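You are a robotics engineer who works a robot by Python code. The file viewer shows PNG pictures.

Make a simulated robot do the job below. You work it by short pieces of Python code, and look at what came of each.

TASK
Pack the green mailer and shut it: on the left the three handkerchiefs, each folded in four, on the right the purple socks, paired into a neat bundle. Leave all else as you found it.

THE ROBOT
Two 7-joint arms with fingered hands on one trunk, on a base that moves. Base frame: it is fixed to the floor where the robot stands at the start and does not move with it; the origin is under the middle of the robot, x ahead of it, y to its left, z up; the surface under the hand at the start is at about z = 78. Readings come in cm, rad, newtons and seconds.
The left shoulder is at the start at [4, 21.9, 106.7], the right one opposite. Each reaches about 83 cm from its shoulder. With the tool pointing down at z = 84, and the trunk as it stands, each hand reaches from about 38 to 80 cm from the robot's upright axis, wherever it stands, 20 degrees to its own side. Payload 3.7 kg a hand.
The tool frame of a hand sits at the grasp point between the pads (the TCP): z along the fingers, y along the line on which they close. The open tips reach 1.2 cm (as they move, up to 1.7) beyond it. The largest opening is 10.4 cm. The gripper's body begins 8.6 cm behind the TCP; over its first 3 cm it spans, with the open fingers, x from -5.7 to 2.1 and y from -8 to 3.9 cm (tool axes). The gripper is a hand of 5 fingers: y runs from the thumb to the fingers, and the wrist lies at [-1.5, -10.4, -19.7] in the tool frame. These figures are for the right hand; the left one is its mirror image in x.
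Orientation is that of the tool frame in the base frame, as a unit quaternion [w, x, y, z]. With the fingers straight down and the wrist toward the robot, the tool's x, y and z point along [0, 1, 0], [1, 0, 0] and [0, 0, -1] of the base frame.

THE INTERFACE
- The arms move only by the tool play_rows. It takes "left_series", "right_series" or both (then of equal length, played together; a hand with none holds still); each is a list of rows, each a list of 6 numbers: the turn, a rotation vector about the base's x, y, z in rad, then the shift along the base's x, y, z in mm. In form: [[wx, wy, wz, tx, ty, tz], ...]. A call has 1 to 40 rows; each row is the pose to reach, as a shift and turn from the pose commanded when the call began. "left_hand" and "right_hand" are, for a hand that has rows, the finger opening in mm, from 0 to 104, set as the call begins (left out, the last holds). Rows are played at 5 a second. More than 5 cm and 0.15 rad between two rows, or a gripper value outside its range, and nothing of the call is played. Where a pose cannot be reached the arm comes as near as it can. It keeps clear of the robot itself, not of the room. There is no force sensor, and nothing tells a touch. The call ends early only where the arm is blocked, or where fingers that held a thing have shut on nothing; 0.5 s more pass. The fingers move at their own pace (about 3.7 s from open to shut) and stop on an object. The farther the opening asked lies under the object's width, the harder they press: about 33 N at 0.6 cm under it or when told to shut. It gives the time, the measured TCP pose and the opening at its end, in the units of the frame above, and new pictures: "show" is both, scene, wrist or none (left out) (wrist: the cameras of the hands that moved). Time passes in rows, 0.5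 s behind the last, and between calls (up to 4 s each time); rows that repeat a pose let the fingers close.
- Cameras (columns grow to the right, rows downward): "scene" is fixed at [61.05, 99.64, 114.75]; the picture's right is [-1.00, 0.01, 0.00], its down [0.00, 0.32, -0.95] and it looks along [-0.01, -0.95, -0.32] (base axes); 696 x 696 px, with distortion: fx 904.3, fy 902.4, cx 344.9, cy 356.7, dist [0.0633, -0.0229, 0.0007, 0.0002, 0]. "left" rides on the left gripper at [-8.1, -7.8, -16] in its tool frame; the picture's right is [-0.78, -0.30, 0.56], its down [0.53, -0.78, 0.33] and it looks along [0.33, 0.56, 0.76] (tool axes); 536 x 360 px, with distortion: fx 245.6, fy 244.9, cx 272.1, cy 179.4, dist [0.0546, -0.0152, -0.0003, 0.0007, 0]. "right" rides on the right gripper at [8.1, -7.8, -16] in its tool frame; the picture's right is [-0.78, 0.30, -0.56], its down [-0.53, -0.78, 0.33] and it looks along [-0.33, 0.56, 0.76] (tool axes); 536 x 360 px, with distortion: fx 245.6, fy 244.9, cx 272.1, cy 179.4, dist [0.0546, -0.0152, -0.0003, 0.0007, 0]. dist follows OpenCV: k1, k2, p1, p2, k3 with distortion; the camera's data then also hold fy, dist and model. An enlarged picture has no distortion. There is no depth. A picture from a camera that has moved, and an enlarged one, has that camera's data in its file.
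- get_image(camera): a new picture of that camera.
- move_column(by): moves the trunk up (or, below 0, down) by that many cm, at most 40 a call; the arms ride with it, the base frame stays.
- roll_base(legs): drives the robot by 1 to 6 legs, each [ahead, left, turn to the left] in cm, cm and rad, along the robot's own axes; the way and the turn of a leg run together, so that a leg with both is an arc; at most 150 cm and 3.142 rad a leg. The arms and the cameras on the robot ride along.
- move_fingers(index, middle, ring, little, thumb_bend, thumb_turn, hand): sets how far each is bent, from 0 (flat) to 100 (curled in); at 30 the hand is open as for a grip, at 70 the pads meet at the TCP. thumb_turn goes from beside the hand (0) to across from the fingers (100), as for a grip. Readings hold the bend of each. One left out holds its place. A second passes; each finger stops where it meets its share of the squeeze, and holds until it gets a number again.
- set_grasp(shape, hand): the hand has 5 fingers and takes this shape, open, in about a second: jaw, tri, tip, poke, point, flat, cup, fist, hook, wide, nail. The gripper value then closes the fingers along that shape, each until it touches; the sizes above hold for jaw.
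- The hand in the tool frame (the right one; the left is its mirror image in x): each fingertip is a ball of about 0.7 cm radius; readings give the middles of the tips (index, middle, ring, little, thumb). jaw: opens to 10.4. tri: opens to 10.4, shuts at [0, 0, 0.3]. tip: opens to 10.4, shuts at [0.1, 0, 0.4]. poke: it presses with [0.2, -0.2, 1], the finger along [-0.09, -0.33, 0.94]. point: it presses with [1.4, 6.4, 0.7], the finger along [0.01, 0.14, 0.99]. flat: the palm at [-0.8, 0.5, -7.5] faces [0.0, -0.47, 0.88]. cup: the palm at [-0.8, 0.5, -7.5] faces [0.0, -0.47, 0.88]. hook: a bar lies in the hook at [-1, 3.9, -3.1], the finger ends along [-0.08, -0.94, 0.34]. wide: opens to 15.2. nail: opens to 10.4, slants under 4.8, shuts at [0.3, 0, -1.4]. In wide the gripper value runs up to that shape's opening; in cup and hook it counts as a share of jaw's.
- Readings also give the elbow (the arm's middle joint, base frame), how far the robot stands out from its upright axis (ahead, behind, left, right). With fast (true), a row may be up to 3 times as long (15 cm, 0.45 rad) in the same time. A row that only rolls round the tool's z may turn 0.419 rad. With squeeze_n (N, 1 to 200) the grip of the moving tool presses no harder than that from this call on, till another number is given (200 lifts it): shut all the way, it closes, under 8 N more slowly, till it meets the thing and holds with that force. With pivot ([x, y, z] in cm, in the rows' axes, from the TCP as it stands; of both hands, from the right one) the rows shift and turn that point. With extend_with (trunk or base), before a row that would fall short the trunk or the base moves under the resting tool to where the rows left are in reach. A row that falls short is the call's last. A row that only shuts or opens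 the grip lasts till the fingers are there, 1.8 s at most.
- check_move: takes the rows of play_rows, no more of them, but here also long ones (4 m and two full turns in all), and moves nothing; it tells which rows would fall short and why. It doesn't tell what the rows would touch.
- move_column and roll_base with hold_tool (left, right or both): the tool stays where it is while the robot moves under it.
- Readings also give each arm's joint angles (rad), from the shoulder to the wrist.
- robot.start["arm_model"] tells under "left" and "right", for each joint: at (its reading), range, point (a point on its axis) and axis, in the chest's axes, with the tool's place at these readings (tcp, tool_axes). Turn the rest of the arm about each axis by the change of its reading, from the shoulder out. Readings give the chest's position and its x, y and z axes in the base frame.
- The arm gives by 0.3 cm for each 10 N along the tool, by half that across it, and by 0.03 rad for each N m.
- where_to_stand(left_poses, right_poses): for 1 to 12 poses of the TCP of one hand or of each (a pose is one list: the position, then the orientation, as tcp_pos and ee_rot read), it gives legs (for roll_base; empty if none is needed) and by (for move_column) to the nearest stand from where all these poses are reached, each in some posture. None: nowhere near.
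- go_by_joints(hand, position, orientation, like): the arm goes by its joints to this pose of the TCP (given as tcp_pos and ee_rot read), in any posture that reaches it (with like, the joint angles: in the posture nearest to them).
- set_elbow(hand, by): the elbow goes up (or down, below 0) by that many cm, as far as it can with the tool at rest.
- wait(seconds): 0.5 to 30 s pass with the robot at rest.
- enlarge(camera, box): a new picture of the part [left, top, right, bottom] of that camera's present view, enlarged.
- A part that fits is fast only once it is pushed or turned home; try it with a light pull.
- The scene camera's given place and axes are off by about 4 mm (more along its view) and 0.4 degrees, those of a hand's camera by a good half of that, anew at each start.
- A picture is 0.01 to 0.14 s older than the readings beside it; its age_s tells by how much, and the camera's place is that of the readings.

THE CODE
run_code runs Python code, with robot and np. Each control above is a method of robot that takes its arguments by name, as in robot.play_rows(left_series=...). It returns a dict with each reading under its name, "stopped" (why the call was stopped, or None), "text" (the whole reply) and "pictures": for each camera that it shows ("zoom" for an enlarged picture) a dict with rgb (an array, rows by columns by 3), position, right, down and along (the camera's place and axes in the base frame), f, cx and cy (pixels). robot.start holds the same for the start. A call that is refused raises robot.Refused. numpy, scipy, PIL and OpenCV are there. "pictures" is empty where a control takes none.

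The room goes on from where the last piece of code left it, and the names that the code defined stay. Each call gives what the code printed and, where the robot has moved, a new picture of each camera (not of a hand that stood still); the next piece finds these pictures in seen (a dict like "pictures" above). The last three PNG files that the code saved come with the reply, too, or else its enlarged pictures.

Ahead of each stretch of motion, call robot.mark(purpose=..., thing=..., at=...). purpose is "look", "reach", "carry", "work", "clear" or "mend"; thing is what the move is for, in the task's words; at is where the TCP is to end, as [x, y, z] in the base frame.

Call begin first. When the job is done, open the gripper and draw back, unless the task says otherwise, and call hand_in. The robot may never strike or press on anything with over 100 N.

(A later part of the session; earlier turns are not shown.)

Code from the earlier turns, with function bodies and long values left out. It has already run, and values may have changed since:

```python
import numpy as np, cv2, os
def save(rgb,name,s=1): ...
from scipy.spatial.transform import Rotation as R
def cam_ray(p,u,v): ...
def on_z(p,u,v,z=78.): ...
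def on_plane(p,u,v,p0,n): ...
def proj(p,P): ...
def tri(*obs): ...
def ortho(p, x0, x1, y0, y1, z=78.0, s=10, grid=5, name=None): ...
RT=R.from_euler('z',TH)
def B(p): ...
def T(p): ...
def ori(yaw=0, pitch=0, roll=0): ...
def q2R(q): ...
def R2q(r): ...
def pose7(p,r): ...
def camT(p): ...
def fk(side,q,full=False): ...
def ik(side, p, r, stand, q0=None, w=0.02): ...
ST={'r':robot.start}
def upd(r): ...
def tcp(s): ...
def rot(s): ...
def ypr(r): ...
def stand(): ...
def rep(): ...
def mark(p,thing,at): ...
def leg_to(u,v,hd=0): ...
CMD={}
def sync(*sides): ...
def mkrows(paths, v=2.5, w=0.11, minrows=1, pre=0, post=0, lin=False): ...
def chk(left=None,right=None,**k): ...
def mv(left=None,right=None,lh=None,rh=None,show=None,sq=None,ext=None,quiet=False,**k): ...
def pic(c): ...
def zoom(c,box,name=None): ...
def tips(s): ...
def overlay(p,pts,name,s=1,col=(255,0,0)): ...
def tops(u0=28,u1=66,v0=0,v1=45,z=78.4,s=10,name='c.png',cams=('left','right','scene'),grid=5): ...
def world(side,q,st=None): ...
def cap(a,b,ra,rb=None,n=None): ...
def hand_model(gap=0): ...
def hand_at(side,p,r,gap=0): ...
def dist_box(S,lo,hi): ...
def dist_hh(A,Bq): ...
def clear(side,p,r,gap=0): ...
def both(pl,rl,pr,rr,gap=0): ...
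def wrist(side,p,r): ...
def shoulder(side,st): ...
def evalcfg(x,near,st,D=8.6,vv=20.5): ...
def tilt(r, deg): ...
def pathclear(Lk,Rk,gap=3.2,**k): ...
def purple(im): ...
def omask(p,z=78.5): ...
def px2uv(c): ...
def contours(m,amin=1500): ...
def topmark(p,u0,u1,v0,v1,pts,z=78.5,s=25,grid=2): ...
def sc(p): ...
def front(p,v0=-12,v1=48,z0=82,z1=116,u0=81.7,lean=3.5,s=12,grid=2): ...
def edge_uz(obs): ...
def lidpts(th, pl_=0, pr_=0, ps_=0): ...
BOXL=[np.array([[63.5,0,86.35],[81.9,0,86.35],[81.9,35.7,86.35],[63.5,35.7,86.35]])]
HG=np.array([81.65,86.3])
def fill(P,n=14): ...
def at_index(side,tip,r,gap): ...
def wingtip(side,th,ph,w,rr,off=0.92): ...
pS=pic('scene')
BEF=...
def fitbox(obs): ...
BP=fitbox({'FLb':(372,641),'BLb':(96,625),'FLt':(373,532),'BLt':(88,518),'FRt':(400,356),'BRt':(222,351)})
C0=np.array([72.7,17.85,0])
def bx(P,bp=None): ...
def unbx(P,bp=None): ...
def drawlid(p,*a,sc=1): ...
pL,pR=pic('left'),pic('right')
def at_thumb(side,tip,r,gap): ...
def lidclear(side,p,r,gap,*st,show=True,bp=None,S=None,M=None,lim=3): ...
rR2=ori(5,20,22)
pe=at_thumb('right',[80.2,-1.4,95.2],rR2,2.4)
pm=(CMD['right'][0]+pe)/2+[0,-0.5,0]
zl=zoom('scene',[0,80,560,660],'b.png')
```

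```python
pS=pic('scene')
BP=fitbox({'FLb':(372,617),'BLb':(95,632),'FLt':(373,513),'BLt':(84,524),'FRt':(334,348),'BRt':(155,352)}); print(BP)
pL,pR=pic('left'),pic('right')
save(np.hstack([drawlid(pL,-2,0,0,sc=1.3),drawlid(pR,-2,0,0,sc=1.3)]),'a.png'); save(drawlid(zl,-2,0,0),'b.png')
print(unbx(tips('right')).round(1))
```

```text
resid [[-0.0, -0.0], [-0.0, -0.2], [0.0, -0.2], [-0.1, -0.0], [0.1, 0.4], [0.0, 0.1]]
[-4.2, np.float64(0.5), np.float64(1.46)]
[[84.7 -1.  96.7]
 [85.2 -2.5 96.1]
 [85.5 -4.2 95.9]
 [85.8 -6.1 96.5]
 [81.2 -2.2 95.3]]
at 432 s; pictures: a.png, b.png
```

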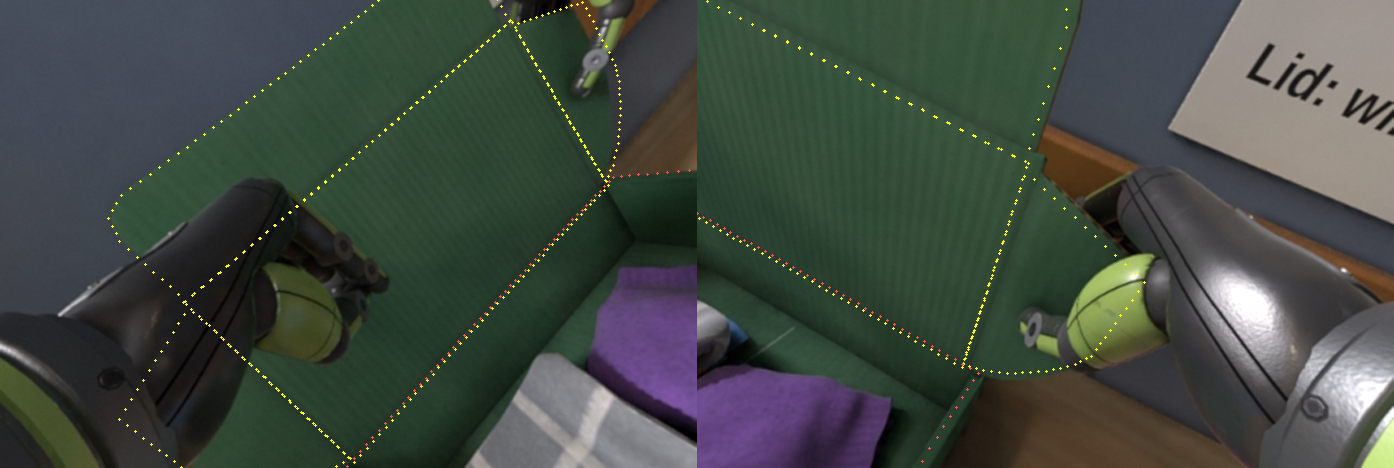

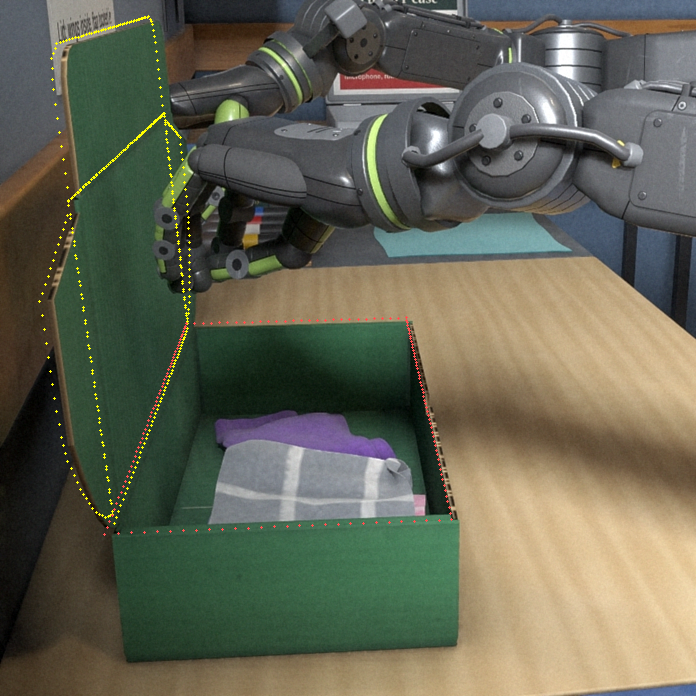

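```python
BP=[-4.2,0.5,1.2]
def oB(y,p=0,r=0): return ori(y+BP[0],p,r)
VF=22.0; CR=np.array([81.9,VF,103.9])
def flap_pt(ps_,d=5.3,off=0): a=np.radians(ps_); return bx(CR+d*np.array([-np.sin(a),0,np.cos(a)])+off*np.array([np.cos(a),0,np.sin(a)]))
LA=[([75,26,102],ori(-28,32,0)),([74,24,110],ori(-16,24,0)),([77.5,23,116],oB(-4,18)),(flap_pt(0)+[0,0,5.3],oB(0,15)),(flap_pt(0),oB(0,15))]
for p,r in LA: lidclear('left',p,r,3.6,-1)
LB=[(flap_pt(a),oB(0,15+a*0.85)) for a in (15,30,45,62)]
for (p,r),a in zip(LB,(15,30,45,62)): lidclear('left',p,r,0.3,-1,0,0,a)
rF=oB(-15,0,90)
def at_flat(side,tip,r): return np.array(tip,float)-(RT.inv()*r).apply([-1.1 if side=='right' else 1.1,10.6,-1.9])
pw=at_flat('right',[78,-13,97.5],rF); print('wait',pw)
RA=[([81.6,-5,96.2],rR2),([80.8,-9.5,96.4],ori(4,19,26)),([77,-12,97.2],ori(-4,12,50)),([72,-13,98],ori(-12,6,72)),(pw,rF)]
for p,r in RA: lidclear('right',p,r,2.4,-1)
print(chk(LA,RA)['text'][:300]); print(chk(LA+LB,None)['text'][:300])
```

```text
left [ 75  26 102] {}
left [ 74  24 110] {}
left [ 77.5  23.  116. ] {}
left [ 82.7  22.5 114.5] {'flap': (2.6, [0, -3, 0]), 'wall': (1.6, [-1, 4, -3])}
left [ 82.7  22.5 109.2] {'flap': (0.9, [-4, 2, -1]), 'wall': (1.6, [-1, 4, -3])}
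left [ 81.3  22.6 109. ] {'flap': (-0.7, [-4, 1, -1])}
left [ 80.   22.7 108.5] {'flap': (-0.6, [-4, 1, -1])}
left [ 78.9  22.8 107.6] {'flap': (-0.5, [-4, 1, -1])}
left [ 78.   22.9 106.4] {'flap': (-0.5, [-4, 1, -1])}
wait [68.6144571  -7.71969844 98.6       ]
right [81.6 -5.  96.2] {'wr': (-0.2, [0, -2, 0]), 'rail': (1.4, [-3, 4, -3])}
right [80.8 -9.5 96.4] {'wr': (2.8, [1, 2, 0]), 'rail': (2.1, [-3, 4, -3])}
right [ 77.  -12.   97.2] {}
right [ 72 -13  98] {}
right [68.6 -7.7 98.6] {}
18 rows: every row is in reach
left fingertips at the last pose, as now bent (base frame): [[78.9, 33.5, 108.9], [78.5, 35.7, 109.0], [78.5, 37.4, 109.3], [78.3, 38.8, 110.6], [78.4, 34.7, 109.7]]
right fingertips at the last pose, as now bent (base frame): [[70.9, 2.6, 99.3], [70.9, 2.6, 97.6], [70.9, 2.2, 95.9], [70.8, 1.0, 94.4], [67.1, 3.2, 98.7]]
every row is in reach
left fingertips at the last pose, as now bent (base frame): [[78.9, 33.5, 108.9], [78.5, 35.7, 109.0], [78.5, 37.4, 109.3], [78.3, 38.8, 110.6], [78.4, 34.7, 109.7]]
right fingertips at the last pose, as now bent (base frame): [[70.9, 2.6, 99.3], [70.9, 2.6, 97.6], [70.9, 2.2, 
23 rows: every row is in reach
left fingertips at the last pose, as now bent (base frame): [[74.3, 33.2, 106.6], [74.0, 35.3, 106.4], [73.6, 37.0, 106.7], [72.5, 38.3, 107.4], [73.4, 34.3, 106.7]]
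every row is in reach
left fingertips at the last pose, as now bent (base frame): [[74.3, 33.2, 106.6], [74.0, 35.3, 106.4], [73.6, 37.0, 106.7], [72.5, 38.3, 107.4], [73.4, 34.3, 106.7]]
at 432 s; pictures: scene
```

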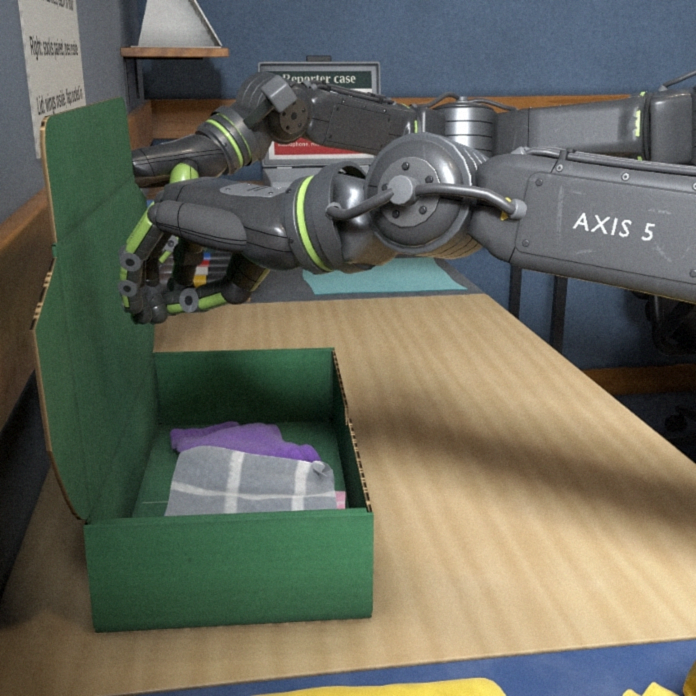

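```python
LA=[([75,26,102],ori(-28,32,0)),([74,24,110],ori(-16,25,0)),([77.5,23,116],oB(-4,20)),(flap_pt(0)+[-0.2,0,5.0],oB(0,18)),(flap_pt(0)+[-0.2,0,0],oB(0,17))]
RA=[([81.4,-5,96.2],rR2),([80.8,-9.5,96.4],ori(4,19,26)),([77,-12,97.2],ori(-4,12,50)),([72,-12,98],ori(-12,6,72)),(pw,rF)]
mark('reach','lid of the green mailer (tuck flap)',LA[-1][0])
mv(LA,RA,lh=32,v=2.4,w=0.12,post=1)
zl=zoom('scene',[0,30,360,390],'b.png')
```

```text
t 436.3 stopped None stand [ 11.5  14.   -0.5 107.3]
left [ 82.43  22.53 109.26] ypr [-4.4 16.9  0.3] gap 3.18 elbow [ 45.  43. 115.] q [ 1.82  0.31 -1.38  1.03  1.05 -1.17  0.7 ]
right [68.64 -7.71 98.62] ypr [-19.1  -0.2  89.9] gap 2.48 elbow [ 26. -36.  97.] q [ 0.75  1.12 -0.85  1.81  2.21 -0.05  0.61]
at 436 s; pictures: scene, right, left, b.png
```

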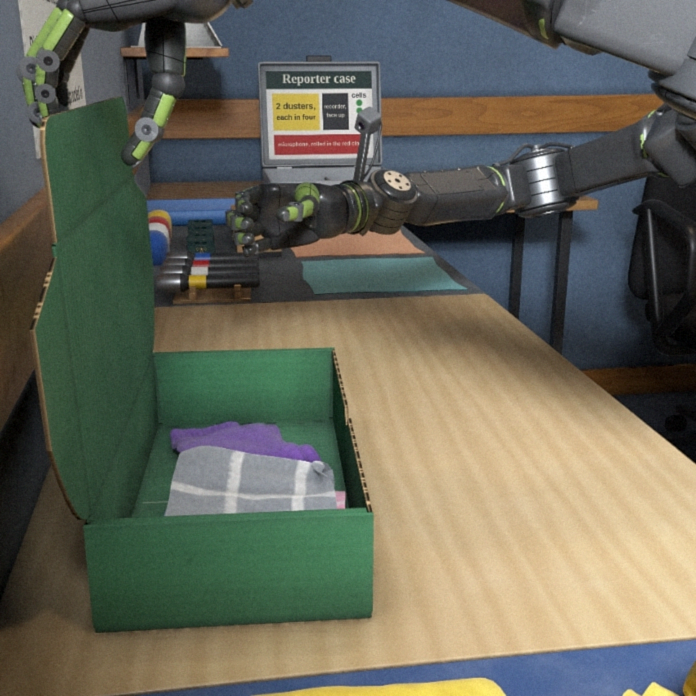

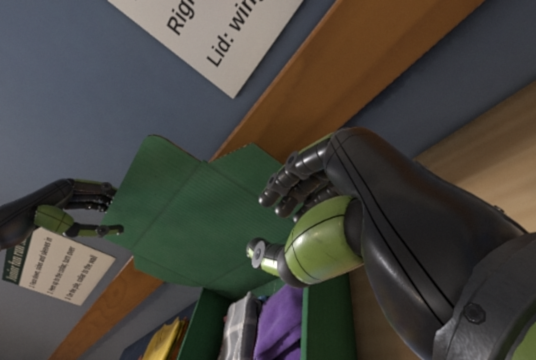

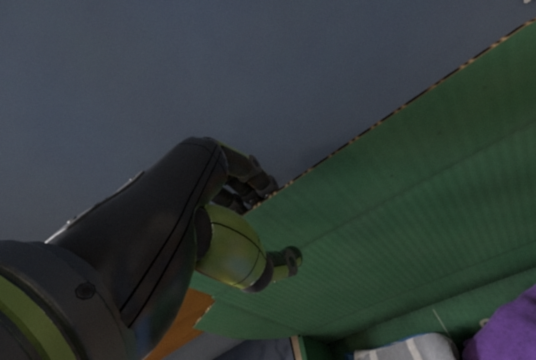

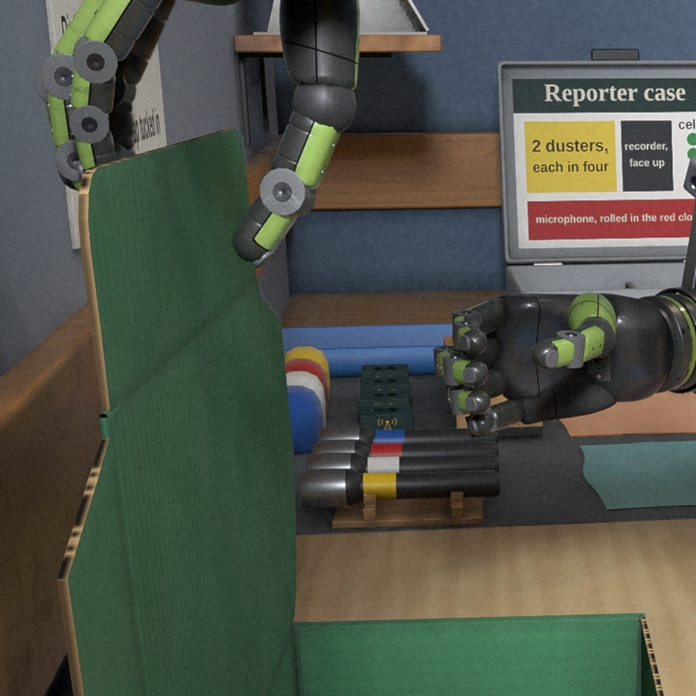

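```python
mark('work','lid of the green mailer (crease the tuck flap)',flap_pt(62))
mv([(None,None)],lh=0,sq=14,post=0)
LB=[(flap_pt(a)+[-0.2,0,0],oB(0,17+a*0.82)) for a in (15,30,45,62)]
mv(LB,v=1.2,w=0.08)
zl=zoom('scene',[0,30,400,640]); save(drawlid(zl,0,0,0,62),'b.png')
```

```text
t 438.6 stopped None stand [ 11.5  14.   -0.5 107.3]
left [ 82.48  22.67 109.22] ypr [-4.7 16.8  0.4] gap 0.0 elbow [ 45.  43. 115.] q [ 1.82  0.31 -1.38  1.02  1.05 -1.17  0.69]
right [68.65 -7.66 98.69] ypr [-19.1  -0.3  89.8] gap 2.48 elbow [ 26. -36.  97.] q [ 0.76  1.13 -0.86  1.81  2.21 -0.05  0.61]
!! left off by [-0.57 -0.11  1.1 ] 0.017
t 441.8 stopped None stand [ 11.5  14.   -0.5 107.2]
left [ 77.24  22.74 107.49] ypr [-6.  68.5  1.6] gap 0.1 elbow [ 42.  52. 104.] q [ 1.43  0.63 -1.46  1.81 -0.38 -1.09  1.65]
right [68.44 -7.65 98.75] ypr [-19.1  -0.1  89.9] gap 2.48 elbow [ 26. -36.  97.] q [ 0.77  1.13 -0.87  1.81  2.21 -0.05  0.62]
at 442 s; pictures: scene, left, b.png
```

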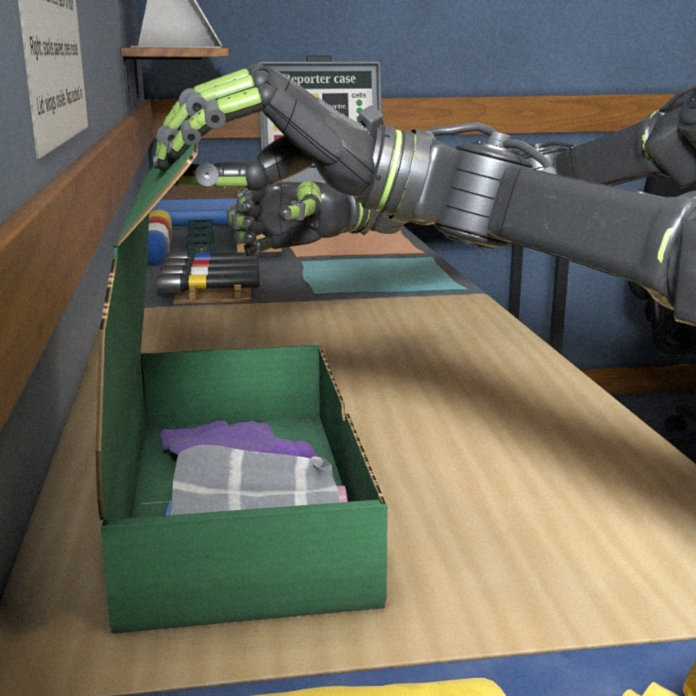

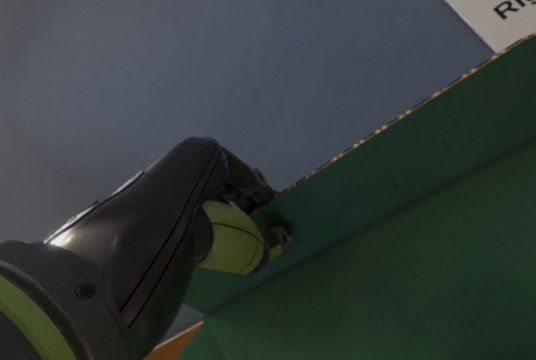

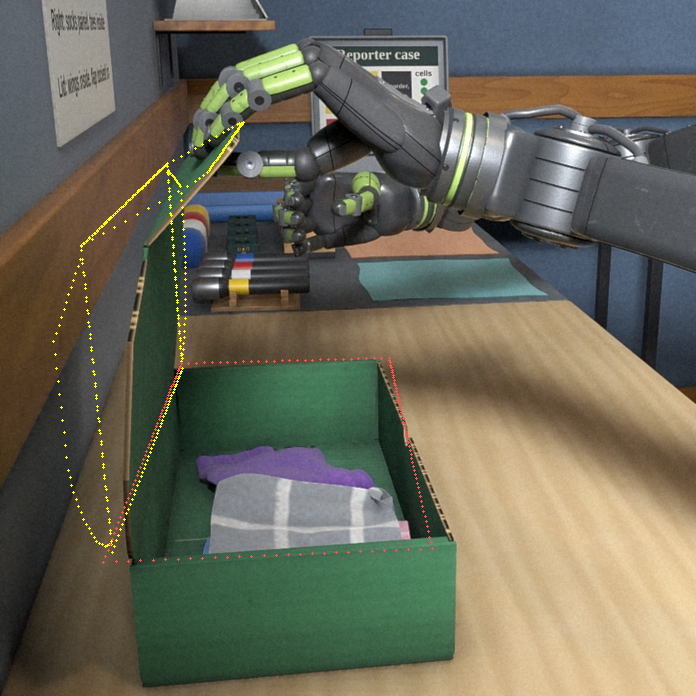

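```python
z1=zoom('scene',[80,60,300,280],'a.png')
z2=zoom('right',[60,100,300,330],'b.png')
print(ST['r']['text'][:2500])
```

```text
t: 441.8
left_tcp_pos: [73.03, 33.91, 107.49]
left_ee_rot: [0.381, 0.566, 0.602, 0.414]
left_finger_gap: 0.1
left_shape: jaw
left_bend: [70.0, 70.0, 70.0, 69.0, 69.0, 100.0]
left_fingertips: [[-0.55, 0.68, 0.33], [1.08, 0.59, 0.38], [2.8, 0.58, 0.05], [4.23, 0.9, -1.14], [-0.05, -0.72, 0.18]]
left_joint angles: [1.433, 0.634, -1.463, 1.806, -0.382, -1.093, 1.648]
left_elbow: [33.9, 57.99, 103.71]
right_tcp_pos: [68.82, 2.55, 98.75]
right_ee_rot: [-0.452, 0.545, 0.452, 0.543]
right_finger_gap: 2.48
right_shape: jaw
right_bend: [61.0, 61.0, 61.0, 61.0, 60.0, 100.0]
right_fingertips: [[0.61, 1.95, 0.39], [-1.07, 1.95, 0.41], [-2.82, 1.86, -0.05], [-4.32, 2.11, -1.25], [0.01, -1.96, 0.27]]
right_joint angles: [0.77, 1.127, -0.873, 1.806, 2.21, -0.049, 0.616]
right_elbow: [31.3, -32.21, 97.29]
left joints allow a turn about the tool's z of: [5.76, -2.967]
trunk travel left (down, up): [-31.0, 16.1]
robot x, y, heading: [9.31, 15.52, 0.14]
stands out: [67.0, 40.0, 45.0, 57.0]
chest position: [9.13, 14.93, 107.15]
chest axes: [[0.9902, 0.1397, 0.0006], [-0.1397, 0.9902, 0.0014], [-0.0004, -0.0015, 1.0]]
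at 442 s; pictures: a.png, b.png
```

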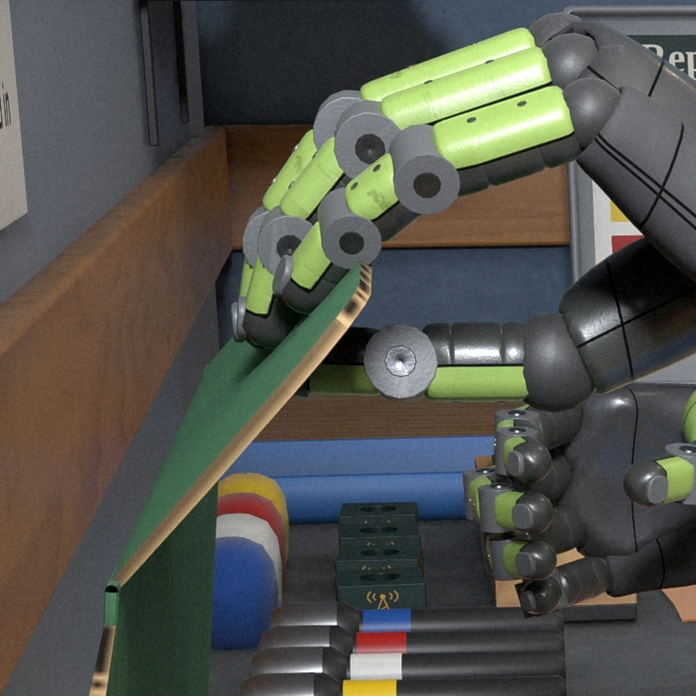

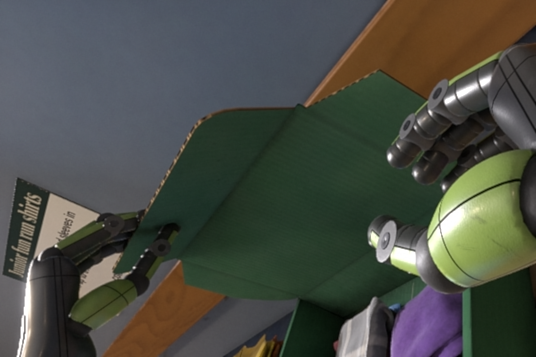

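```python
pS=pic('scene')
BP=fitbox({'FLb':(385,606),'BLb':(112,632),'FLt':(386,502),'BLt':(103,524),'FRt':(319,346),'BRt':(141,353)}); print(BP)
SO=np.array([0.45,0,0])
for nm,px in (('crease L',(115,588)),('flap edge L',(368,268)),('flap side mid',(240,450))):
    o,d=cam_ray(z1,*px); q=o+d*((34.3+BP[2]-o[1])/d[1]); print(nm,(q+SO).round(1))
o,d=cam_ray(pS,103,522); print('hinge L',(o+d*((35+BP[2]-o[1])/d[1])+SO).round(1))
print(tips('left').round(1))
pR=pic('right')
save(np.hstack([drawlid(z1,5,0,0,35)[:,:,:],cv2.resize(drawlid(z2,5,0,0,35),(1045,696))]),'a.png')
```

```text
resid [[-0.0, -0.0], [-0.0, -0.2], [0.0, 0.0], [0.0, 0.0], [-0.0, 0.0], [0.1, 0.1]]
[-0.0, np.float64(0.61), np.float64(0.96)]
crease L [ 80.5  35.3 103.8]
flap edge L [ 75.5  35.3 109.6]
flap side mid [ 78.   35.3 106.4]
hinge L [82.6 36.  86.1]
[[ 77.8  22.1 108. ]
 [ 77.9  23.8 107.9]
 [ 77.7  25.5 108. ]
 [ 76.8  27.  108.8]
 [ 77.1  22.7 106.8]]
at 442 s; pictures: a.png
```

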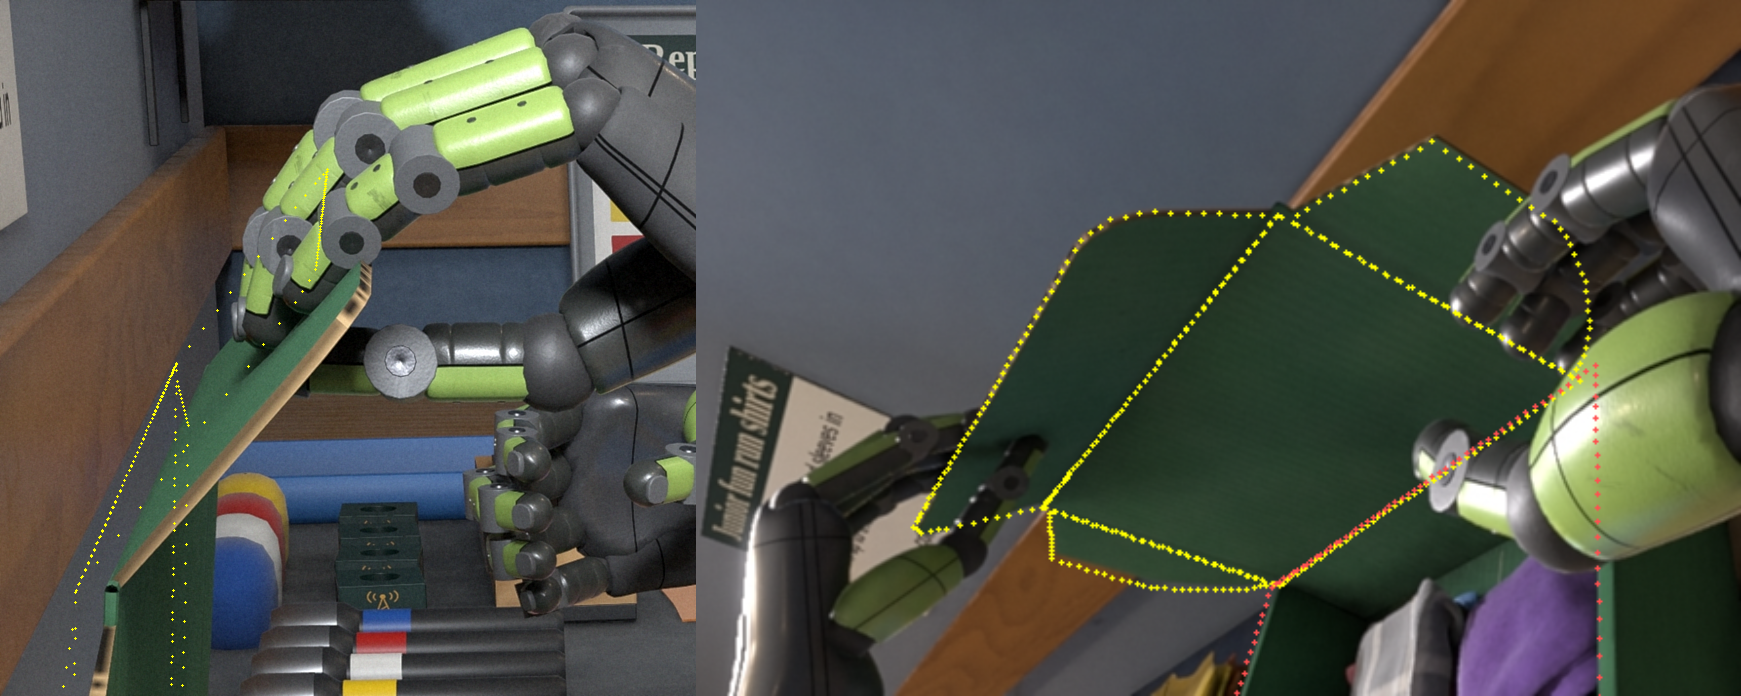

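```python
BP=[0,0.6,1.0]
mv([([77.0,22.75,105.8],ori(-3,81,0))],v=0.4,w=0.05,post=1)
print(tips('left').round(1))
z1=zoom('scene',[80,60,300,280],'a.png')
```

```text
!! left off by [-0.31 -0.06  0.64] 0.014
t 443.3 stopped None stand [ 11.5  14.   -0.5 107.2]
left [ 76.69  22.69 106.44] ypr [-7.8 81.1  4.4] gap 0.0 elbow [ 42.  52. 101.] q [ 1.32  0.6  -1.5   1.75 -0.77 -1.17  1.83]
right [68.55 -7.65 98.7 ] ypr [-19.1  -0.2  89.9] gap 2.48 elbow [ 26. -36.  97.] q [ 0.77  1.13 -0.87  1.81  2.21 -0.05  0.61]
[[ 77.1  22.2 106.9]
 [ 77.2  23.7 107. ]
 [ 76.9  25.3 107.1]
 [ 75.9  27.1 107.6]
 [ 76.8  22.7 105.7]]
at 443 s; pictures: scene, left, a.png
```

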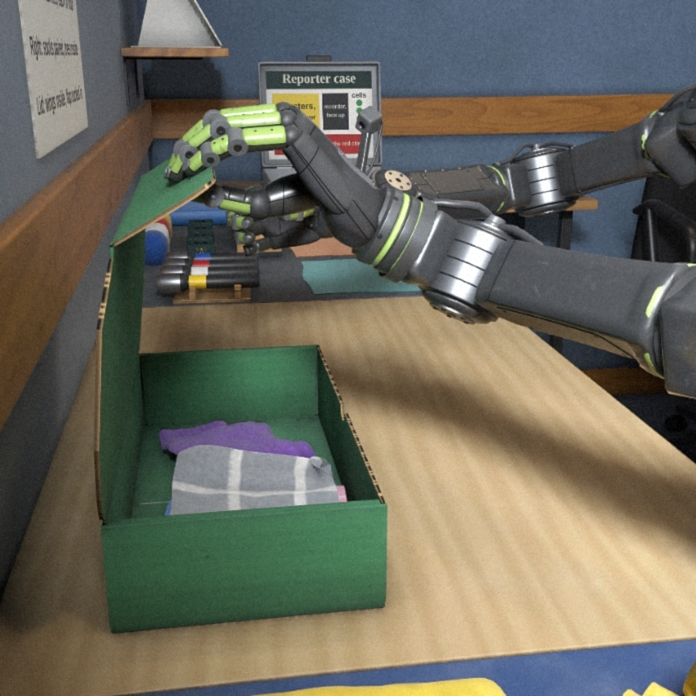

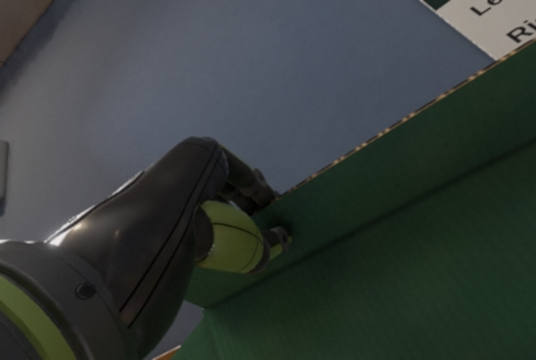

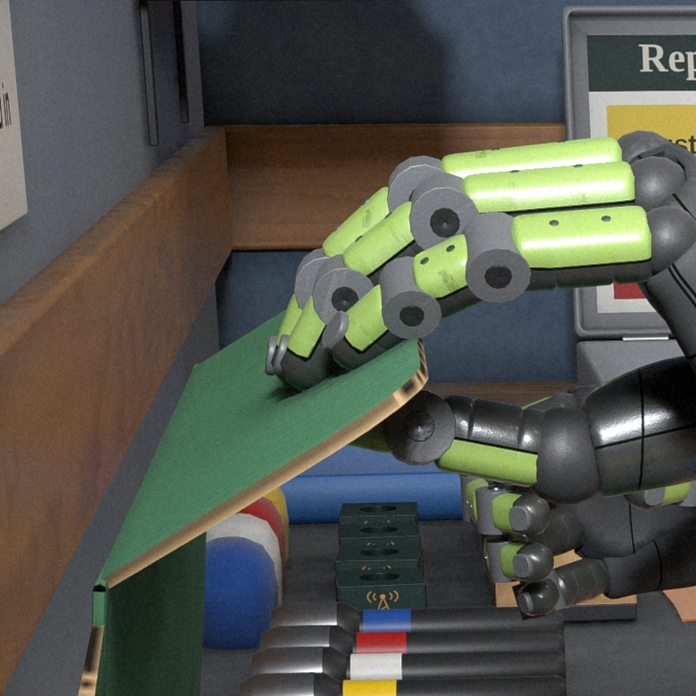

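```python
CR=np.array([81.35,22.75,103.85])
def ftip(ps_,d=5.0,off=0.9): a=np.radians(ps_); return CR+d*np.array([-np.sin(a),0,np.cos(a)])+off*np.array([np.cos(a),0,np.sin(a)])
rP=ori(0,84,0); comp=np.array([0.22,0,-0.42])
mv([(ftip(68,off=0)+comp,ori(-1.5,83,0)),(ftip(82,off=0)+comp,rP)],v=0.6,w=0.05)
def at_mid(tip,r,gap): return np.array(tip,float)-(RT.inv()*r).apply([0,0.62+gap/2,0.38])
LC=[(at_mid(ftip(a)+comp,rr,g),rr) for a,g,rr in ((92,1.1,ori(0,82,0)),(104,2.3,ori(0,80,0)),(116,3.4,ori(0,78,0)),(127,3.6,ori(0,76,0)))]
for (p,r),g in zip(LC,(1.1,2.3,3.4,3.6)): lidclear('left',p,r,g,3,0,0,120)
print(chk(LC,None)['text'][:200])
```

```text
!! left off by [-0.33 -0.08  0.68] 0.013
t 444.8 stopped None stand [ 11.5  14.   -0.5 107.2]
left [ 76.29  22.67 104.81] ypr [-1.5 84.5  1. ] gap 0.0 elbow [42. 51. 99.] q [ 1.26  0.56 -1.51  1.71 -0.88 -1.25  1.86]
right [68.55 -7.66 98.7 ] ypr [-19.1  -0.2  89.9] gap 2.48 elbow [ 26. -36.  97.] q [ 0.77  1.13 -0.87  1.81  2.21 -0.05  0.61]
left [ 76.   22.8 103. ] {'flap': (0.1, [0, -2, 0])}
left [ 75.8  22.8 101.4] {'flap': (-0.3, [0, -2, 0])}
left [75.8 22.8 99.9] {'flap': (0.1, [1, 2, 0])}
left [76.1 22.8 98.9] {'flap': (-0.6, [-3, 2, 0])}
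4 rows: every row is in reach
left fingertips at the last pose, as now bent (base frame): [[72.3, 33.4, 99.4], [72.2, 35.0, 99.3], [71.6, 36.5, 99.5], [70.1, 37.9, 99.9], [71.9, 33.8, 98.2]]
every row is in reach
left fingertips at the last pose, as now bent (base frame): [[72.3, 33.4, 99.4], [72.2, 35.0, 99.3], [71.6, 36.5, 99.5], [70.1, 37.9, 99.9], [71.9, 33.8, 98.2]]
at 445 s; pictures: scene, left
```

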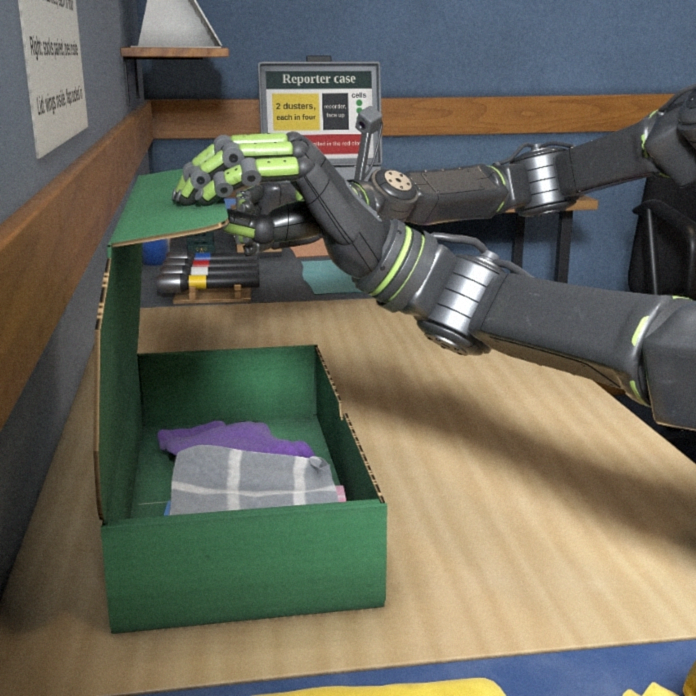

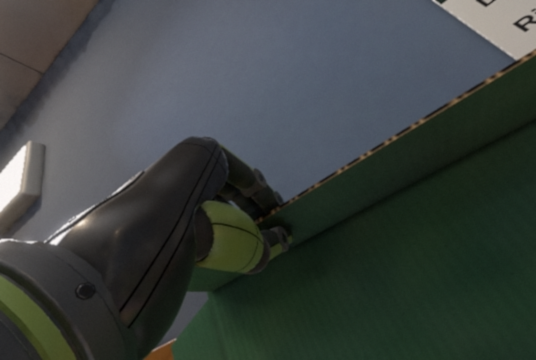

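```python
comp=np.array([0.25,0,-0.65]); CR=np.array([81.3,22.75,103.85])
LC=[(ftip(a,off=0)+comp,ori(0,pt,0)) for a,pt in ((95,86),(107,88),(119,90))]
for p,r in LC: lidclear('left',p,r,0,3,0,0,116)
print(chk(LC,None)['text'][:40])
mv(LC,v=0.6,w=0.05)
z1=zoom('scene',[60,100,320,360],'a.png')
```

```text
left [ 76.6  22.8 102.8] {'flap': (-0.7, [0, -2, -1])}
left [ 76.8  22.8 101.7] {'flap': (-0.4, [0, -1, 0])}
left [ 77.2  22.8 100.8] {'flap': (-0.6, [-3, 1, 0]), 'front': (2.8, [-2, -10, -20])}
2 rows: every row is in reach
left fingertips at the last pose, as now bent (base frame): [[73.3, 33.5, 101.4], [73.1, 35.1, 101.3], [72.5, 36.7, 101.4], [71.0, 38.0, 101.5], [73.2, 34.0, 100.1]]
every row is in reach
left fingertips at
!! left off by [-0.55  0.01  1.3 ] 0.032
t 446.7 stopped None stand [ 11.5  14.   -0.5 107.3]
left [ 76.63  22.76 102.08] ypr [ 179.2   88.2 -179.4] gap 0.02 elbow [42. 49. 97.] q [ 1.2   0.51 -1.57  1.56 -1.11 -1.32  2.03]
right [68.43 -7.63 98.78] ypr [-19.1  -0.1  89.9] gap 2.48 elbow [ 26. -36.  97.] q [ 0.76  1.12 -0.87  1.8   2.21 -0.05  0.61]
at 447 s; pictures: scene, left, a.png
```

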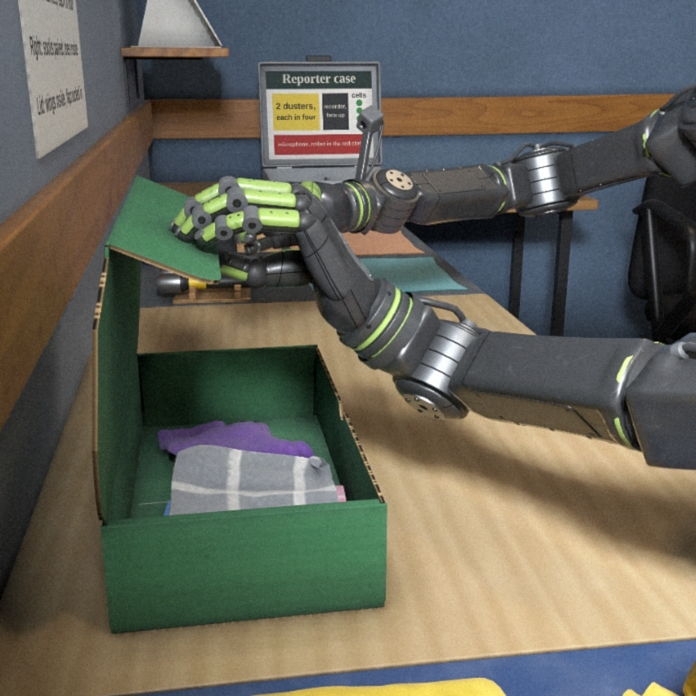

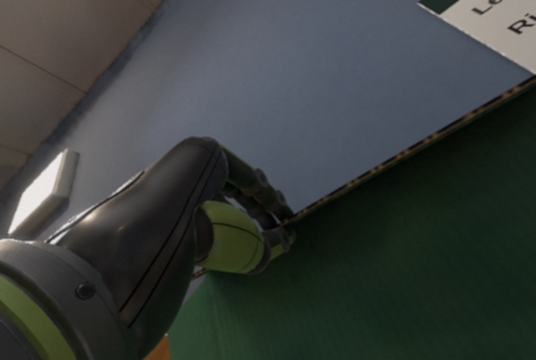

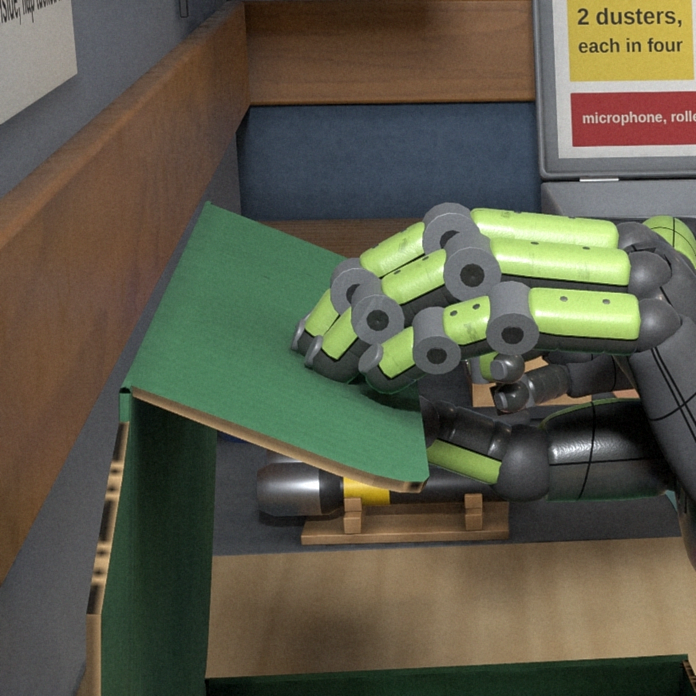

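```python
mv([([76.5,22.75,100.4],ori(0,86,0))],lh=32,sq=33,minrows=5,post=2)
print(tips('left').round(1))
z1=zoom('scene',[60,100,320,360],'a.png')
def flapstate(p,cr,ed,v=35.3):
    P=[]
    for px in (cr,ed):
        o,d=cam_ray(p,*px); P.append(o+d*((v-o[1])/d[1])+SO)
    d=P[1]-P[0]; h=P[0]-np.array([HG[0]+BP[1],v,HG[1]])
    print('crease',P[0].round(1),'theta',round(np.degrees(np.arctan2(-h[0],h[2])),1),'psi_abs',round(np.degrees(np.arctan2(-d[0],d[2]))%360,1))
```

```text
t 448.5 stopped None stand [ 11.5  14.   -0.5 107.3]
left [ 76.26  22.72 100.88] ypr [-0.4 86.7  0.2] gap 3.48 elbow [42. 50. 97.] q [ 1.19  0.54 -1.55  1.63 -1.02 -1.3   1.96]
right [68.59 -7.65 98.69] ypr [-19.1  -0.2  89.8] gap 2.48 elbow [ 26. -36.  97.] q [ 0.76  1.12 -0.86  1.81  2.21 -0.05  0.61]
[[ 76.8  22.1 103.4]
 [ 76.8  23.9 103.4]
 [ 76.4  25.4 103.3]
 [ 75.3  26.9 103.5]
 [ 76.4  22.7  98.3]]
at 449 s; pictures: scene, left, a.png
```

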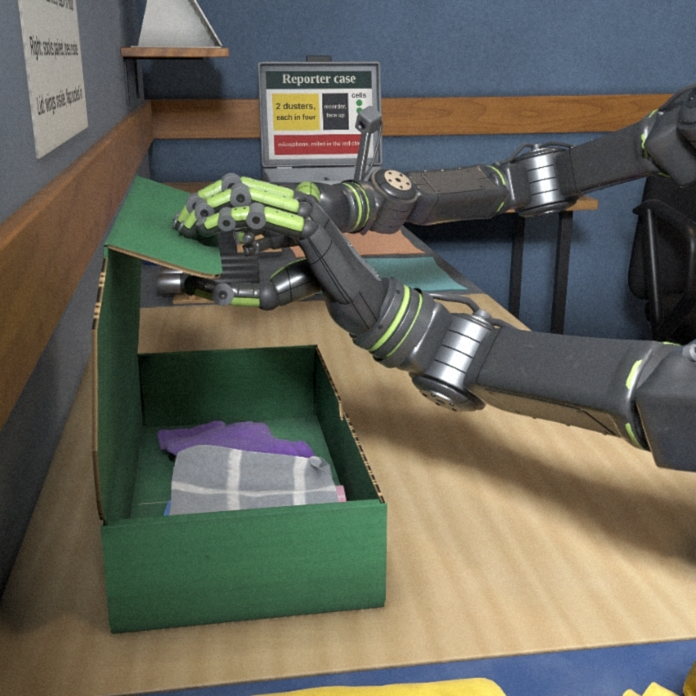

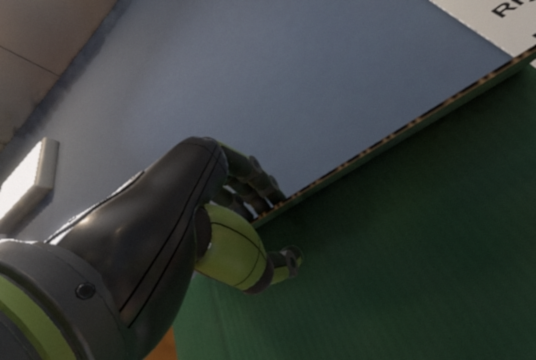

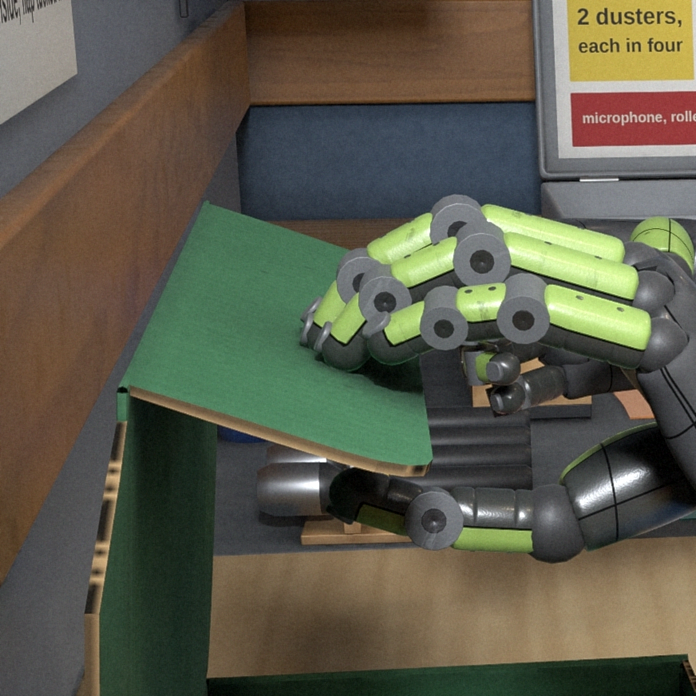

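```python
flapstate(z1,(128,389),(415,472))
p0=CMD['left'][0].copy()
mv([(p0+[0.2,0,-0.85],None),(p0+[0.55,0,-1.75],None)],v=0.5,post=1)
z2=zoom('scene',[60,100,320,360],'b.png')
mark('clear','lid of the green mailer (tuck flap)',p0+[-1.5,0,1.5])
mv([(p0+[0,0,-0.3],None),(p0+[-0.4,0,1.0],None),(p0+[-1.2,0,1.8],None)],lh=52,v=0.7)
z1=zoom('scene',[60,100,320,360],'a.png'); print(tips('left').round(1))
```

```text
crease [ 80.9  35.3 103.9] theta 4.2 psi_abs 108.9
t 450.2 stopped None stand [ 11.5  14.   -0.5 107.3]
left [76.83 22.73 99.03] ypr [-0.2 86.8  0.1] gap 3.32 elbow [42. 49. 96.] q [ 1.16  0.51 -1.56  1.57 -1.06 -1.3   2.  ]
right [68.62 -7.64 98.67] ypr [-19.1  -0.2  89.8] gap 2.48 elbow [ 26. -36.  97.] q [ 0.76  1.12 -0.86  1.8   2.21 -0.05  0.61]
t 452.2 stopped None stand [ 11.5  14.   -0.5 107.3]
left [ 75.26  22.87 102.32] ypr [-1.5 86.3  1.7] gap 5.24 elbow [42. 50. 97.] q [ 1.21  0.56 -1.54  1.71 -0.98 -1.31  1.9 ]
right [68.62 -7.64 98.68] ypr [-19.1  -0.2  89.8] gap 2.48 elbow [ 26. -36.  97.] q [ 0.76  1.13 -0.86  1.81  2.21 -0.05  0.61]
[[ 75.9  22.3 105.6]
 [ 75.9  24.  105.5]
 [ 75.4  25.6 105.6]
 [ 74.3  27.1 106. ]
 [ 75.4  22.9  98.9]]
at 452 s; pictures: scene, left, b.png, a.png
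```

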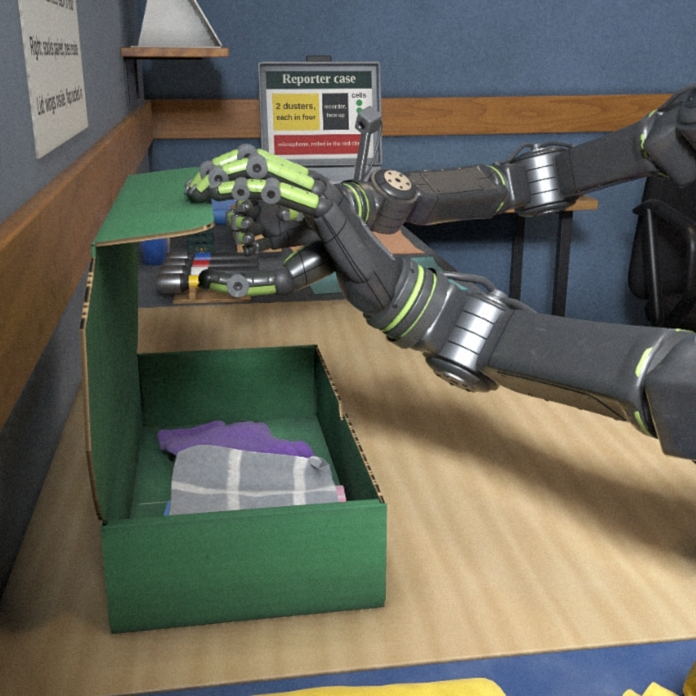

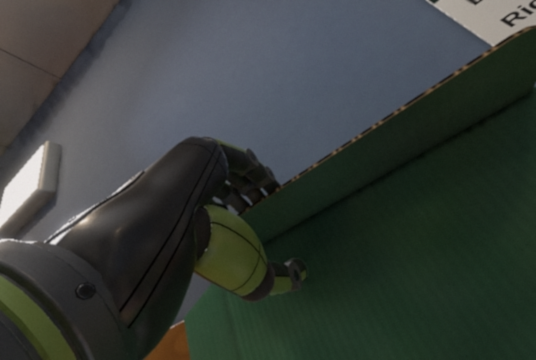

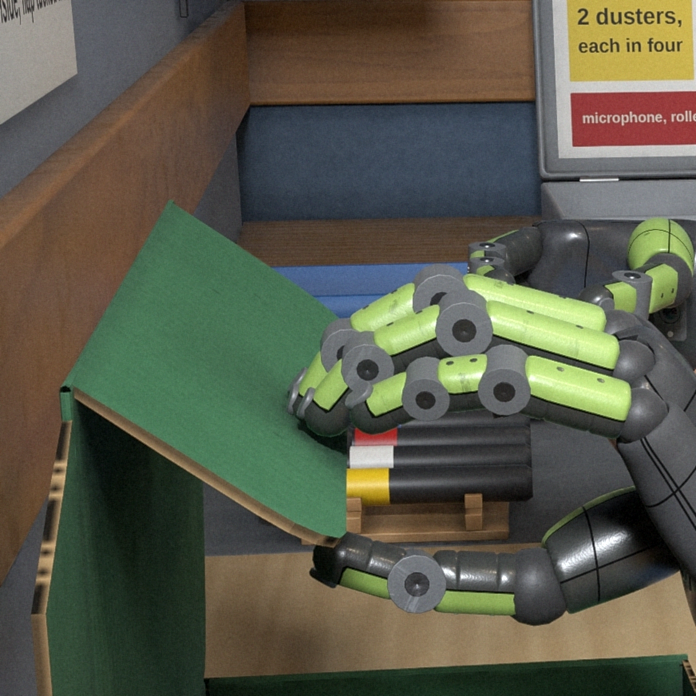

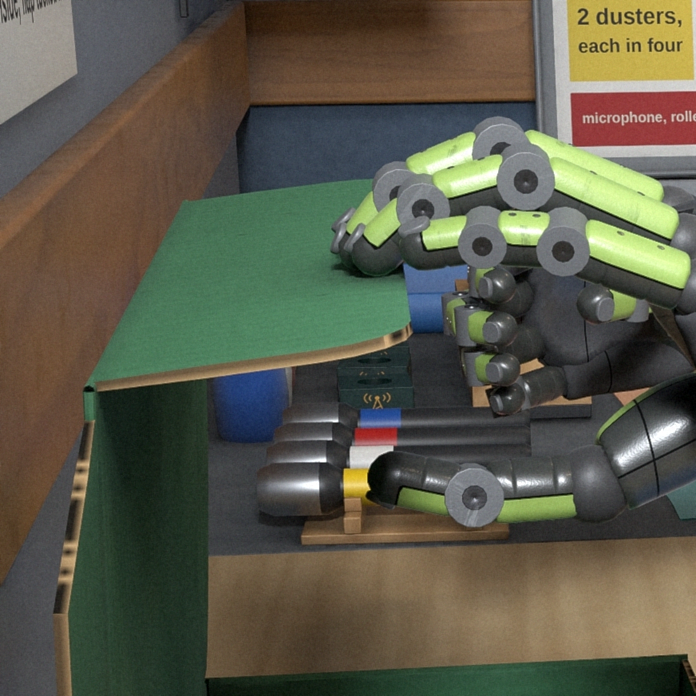

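```python
flapstate(z2,(74,391),(335,543)); flapstate(z1,(95,388),(408,333))
rFl=ori(15,0,-90)
pwl=at_flat('left',[78,50.5,97.5],rFl); print(pwl)
LD=[([73,23,104.3],ori(0,82,0)),([68,25,104.5],ori(0,72,-8)),([66,35,102],ori(4,40,-50)),(pwl,rFl)]
for p,r in LD: lidclear('left',p,r,5.2,1,0,0,68)
print(chk(LD,None)['text'][:200])
q=np.array([1.21,.56,-1.54,1.71,-.98,-1.31,1.9])
for p,r in LD:
    q,e,el=ik('left',p,r,stand(),q); print(q.round(2),round(e,2),el.round(0))
```

```text
crease [ 82.1  35.3 103.9] theta 0.5 psi_abs 124.1
crease [ 81.7  35.3 104. ] theta 1.9 psi_abs 81.6
[68.25294243 45.92125905 98.6       ]
left [ 73.   23.  104.3] {'flap': (0.7, [1, 3, 0])}
left [ 68.   25.  104.5] {}
left [ 66  35 102] {}
left [68.3 45.9 98.6] {}
22 rows: every row is in reach
left fingertips at the last pose, as now bent (base frame): [[63.8, 56.5, 99.2], [63.8, 56.5, 97.5], [63.8, 56.9, 95.9], [63.5, 58.1, 94.4], [57.7, 53.9, 98.6]]
every row is in reach
left fingertips at the last pose, as now bent (base frame): [[63.8, 56.5, 99.2], [63.8, 56.5, 97.5], [63.8, 56.9, 95.9], [63.5, 58.1, 94.4], [57.7, 53.9, 98.6]]
[ 1.24  0.6  -1.51  1.87 -0.83 -1.33  1.77] 0.0 [41. 52. 99.]
[ 1.28  0.82 -1.49  2.16 -0.59 -1.25  1.74] 0.0 [ 38.  57. 101.]
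[ 1.2   1.33 -1.25  1.97 -0.14 -0.05  2.24] 0.0 [ 25.  66. 105.]
[ 1.07  1.32 -1.28  1.51  0.27  0.51  2.71] 0.0 [ 25.  66. 103.]
at 452 s; pictures: scene
```

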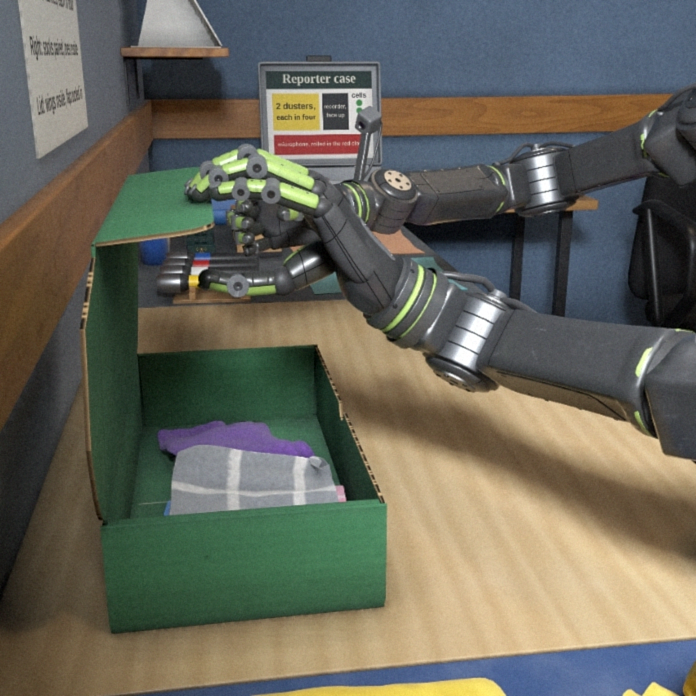

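```python
LD=[([73.3,23,104.2],ori(0,83,0)),([67.5,26,104.5],ori(0,72,-10))]
mv(LD,v=1.8)
z1=zoom('scene',[60,100,320,360],'a.png')
```

```text
t 454.1 stopped None stand [ 11.5  14.   -0.5 107.2]
left [ 67.43  26.13 104.57] ypr [ 0.1 71.8 -9.9] gap 5.24 elbow [ 36.  59. 101.] q [ 1.27  0.89 -1.47  2.2  -0.59 -1.18  1.77]
right [68.66 -7.62 98.67] ypr [-19.1  -0.2  89.8] gap 2.48 elbow [ 26. -36.  97.] q [ 0.76  1.13 -0.87  1.81  2.21 -0.05  0.61]
at 454 s; pictures: scene, left, a.png
```

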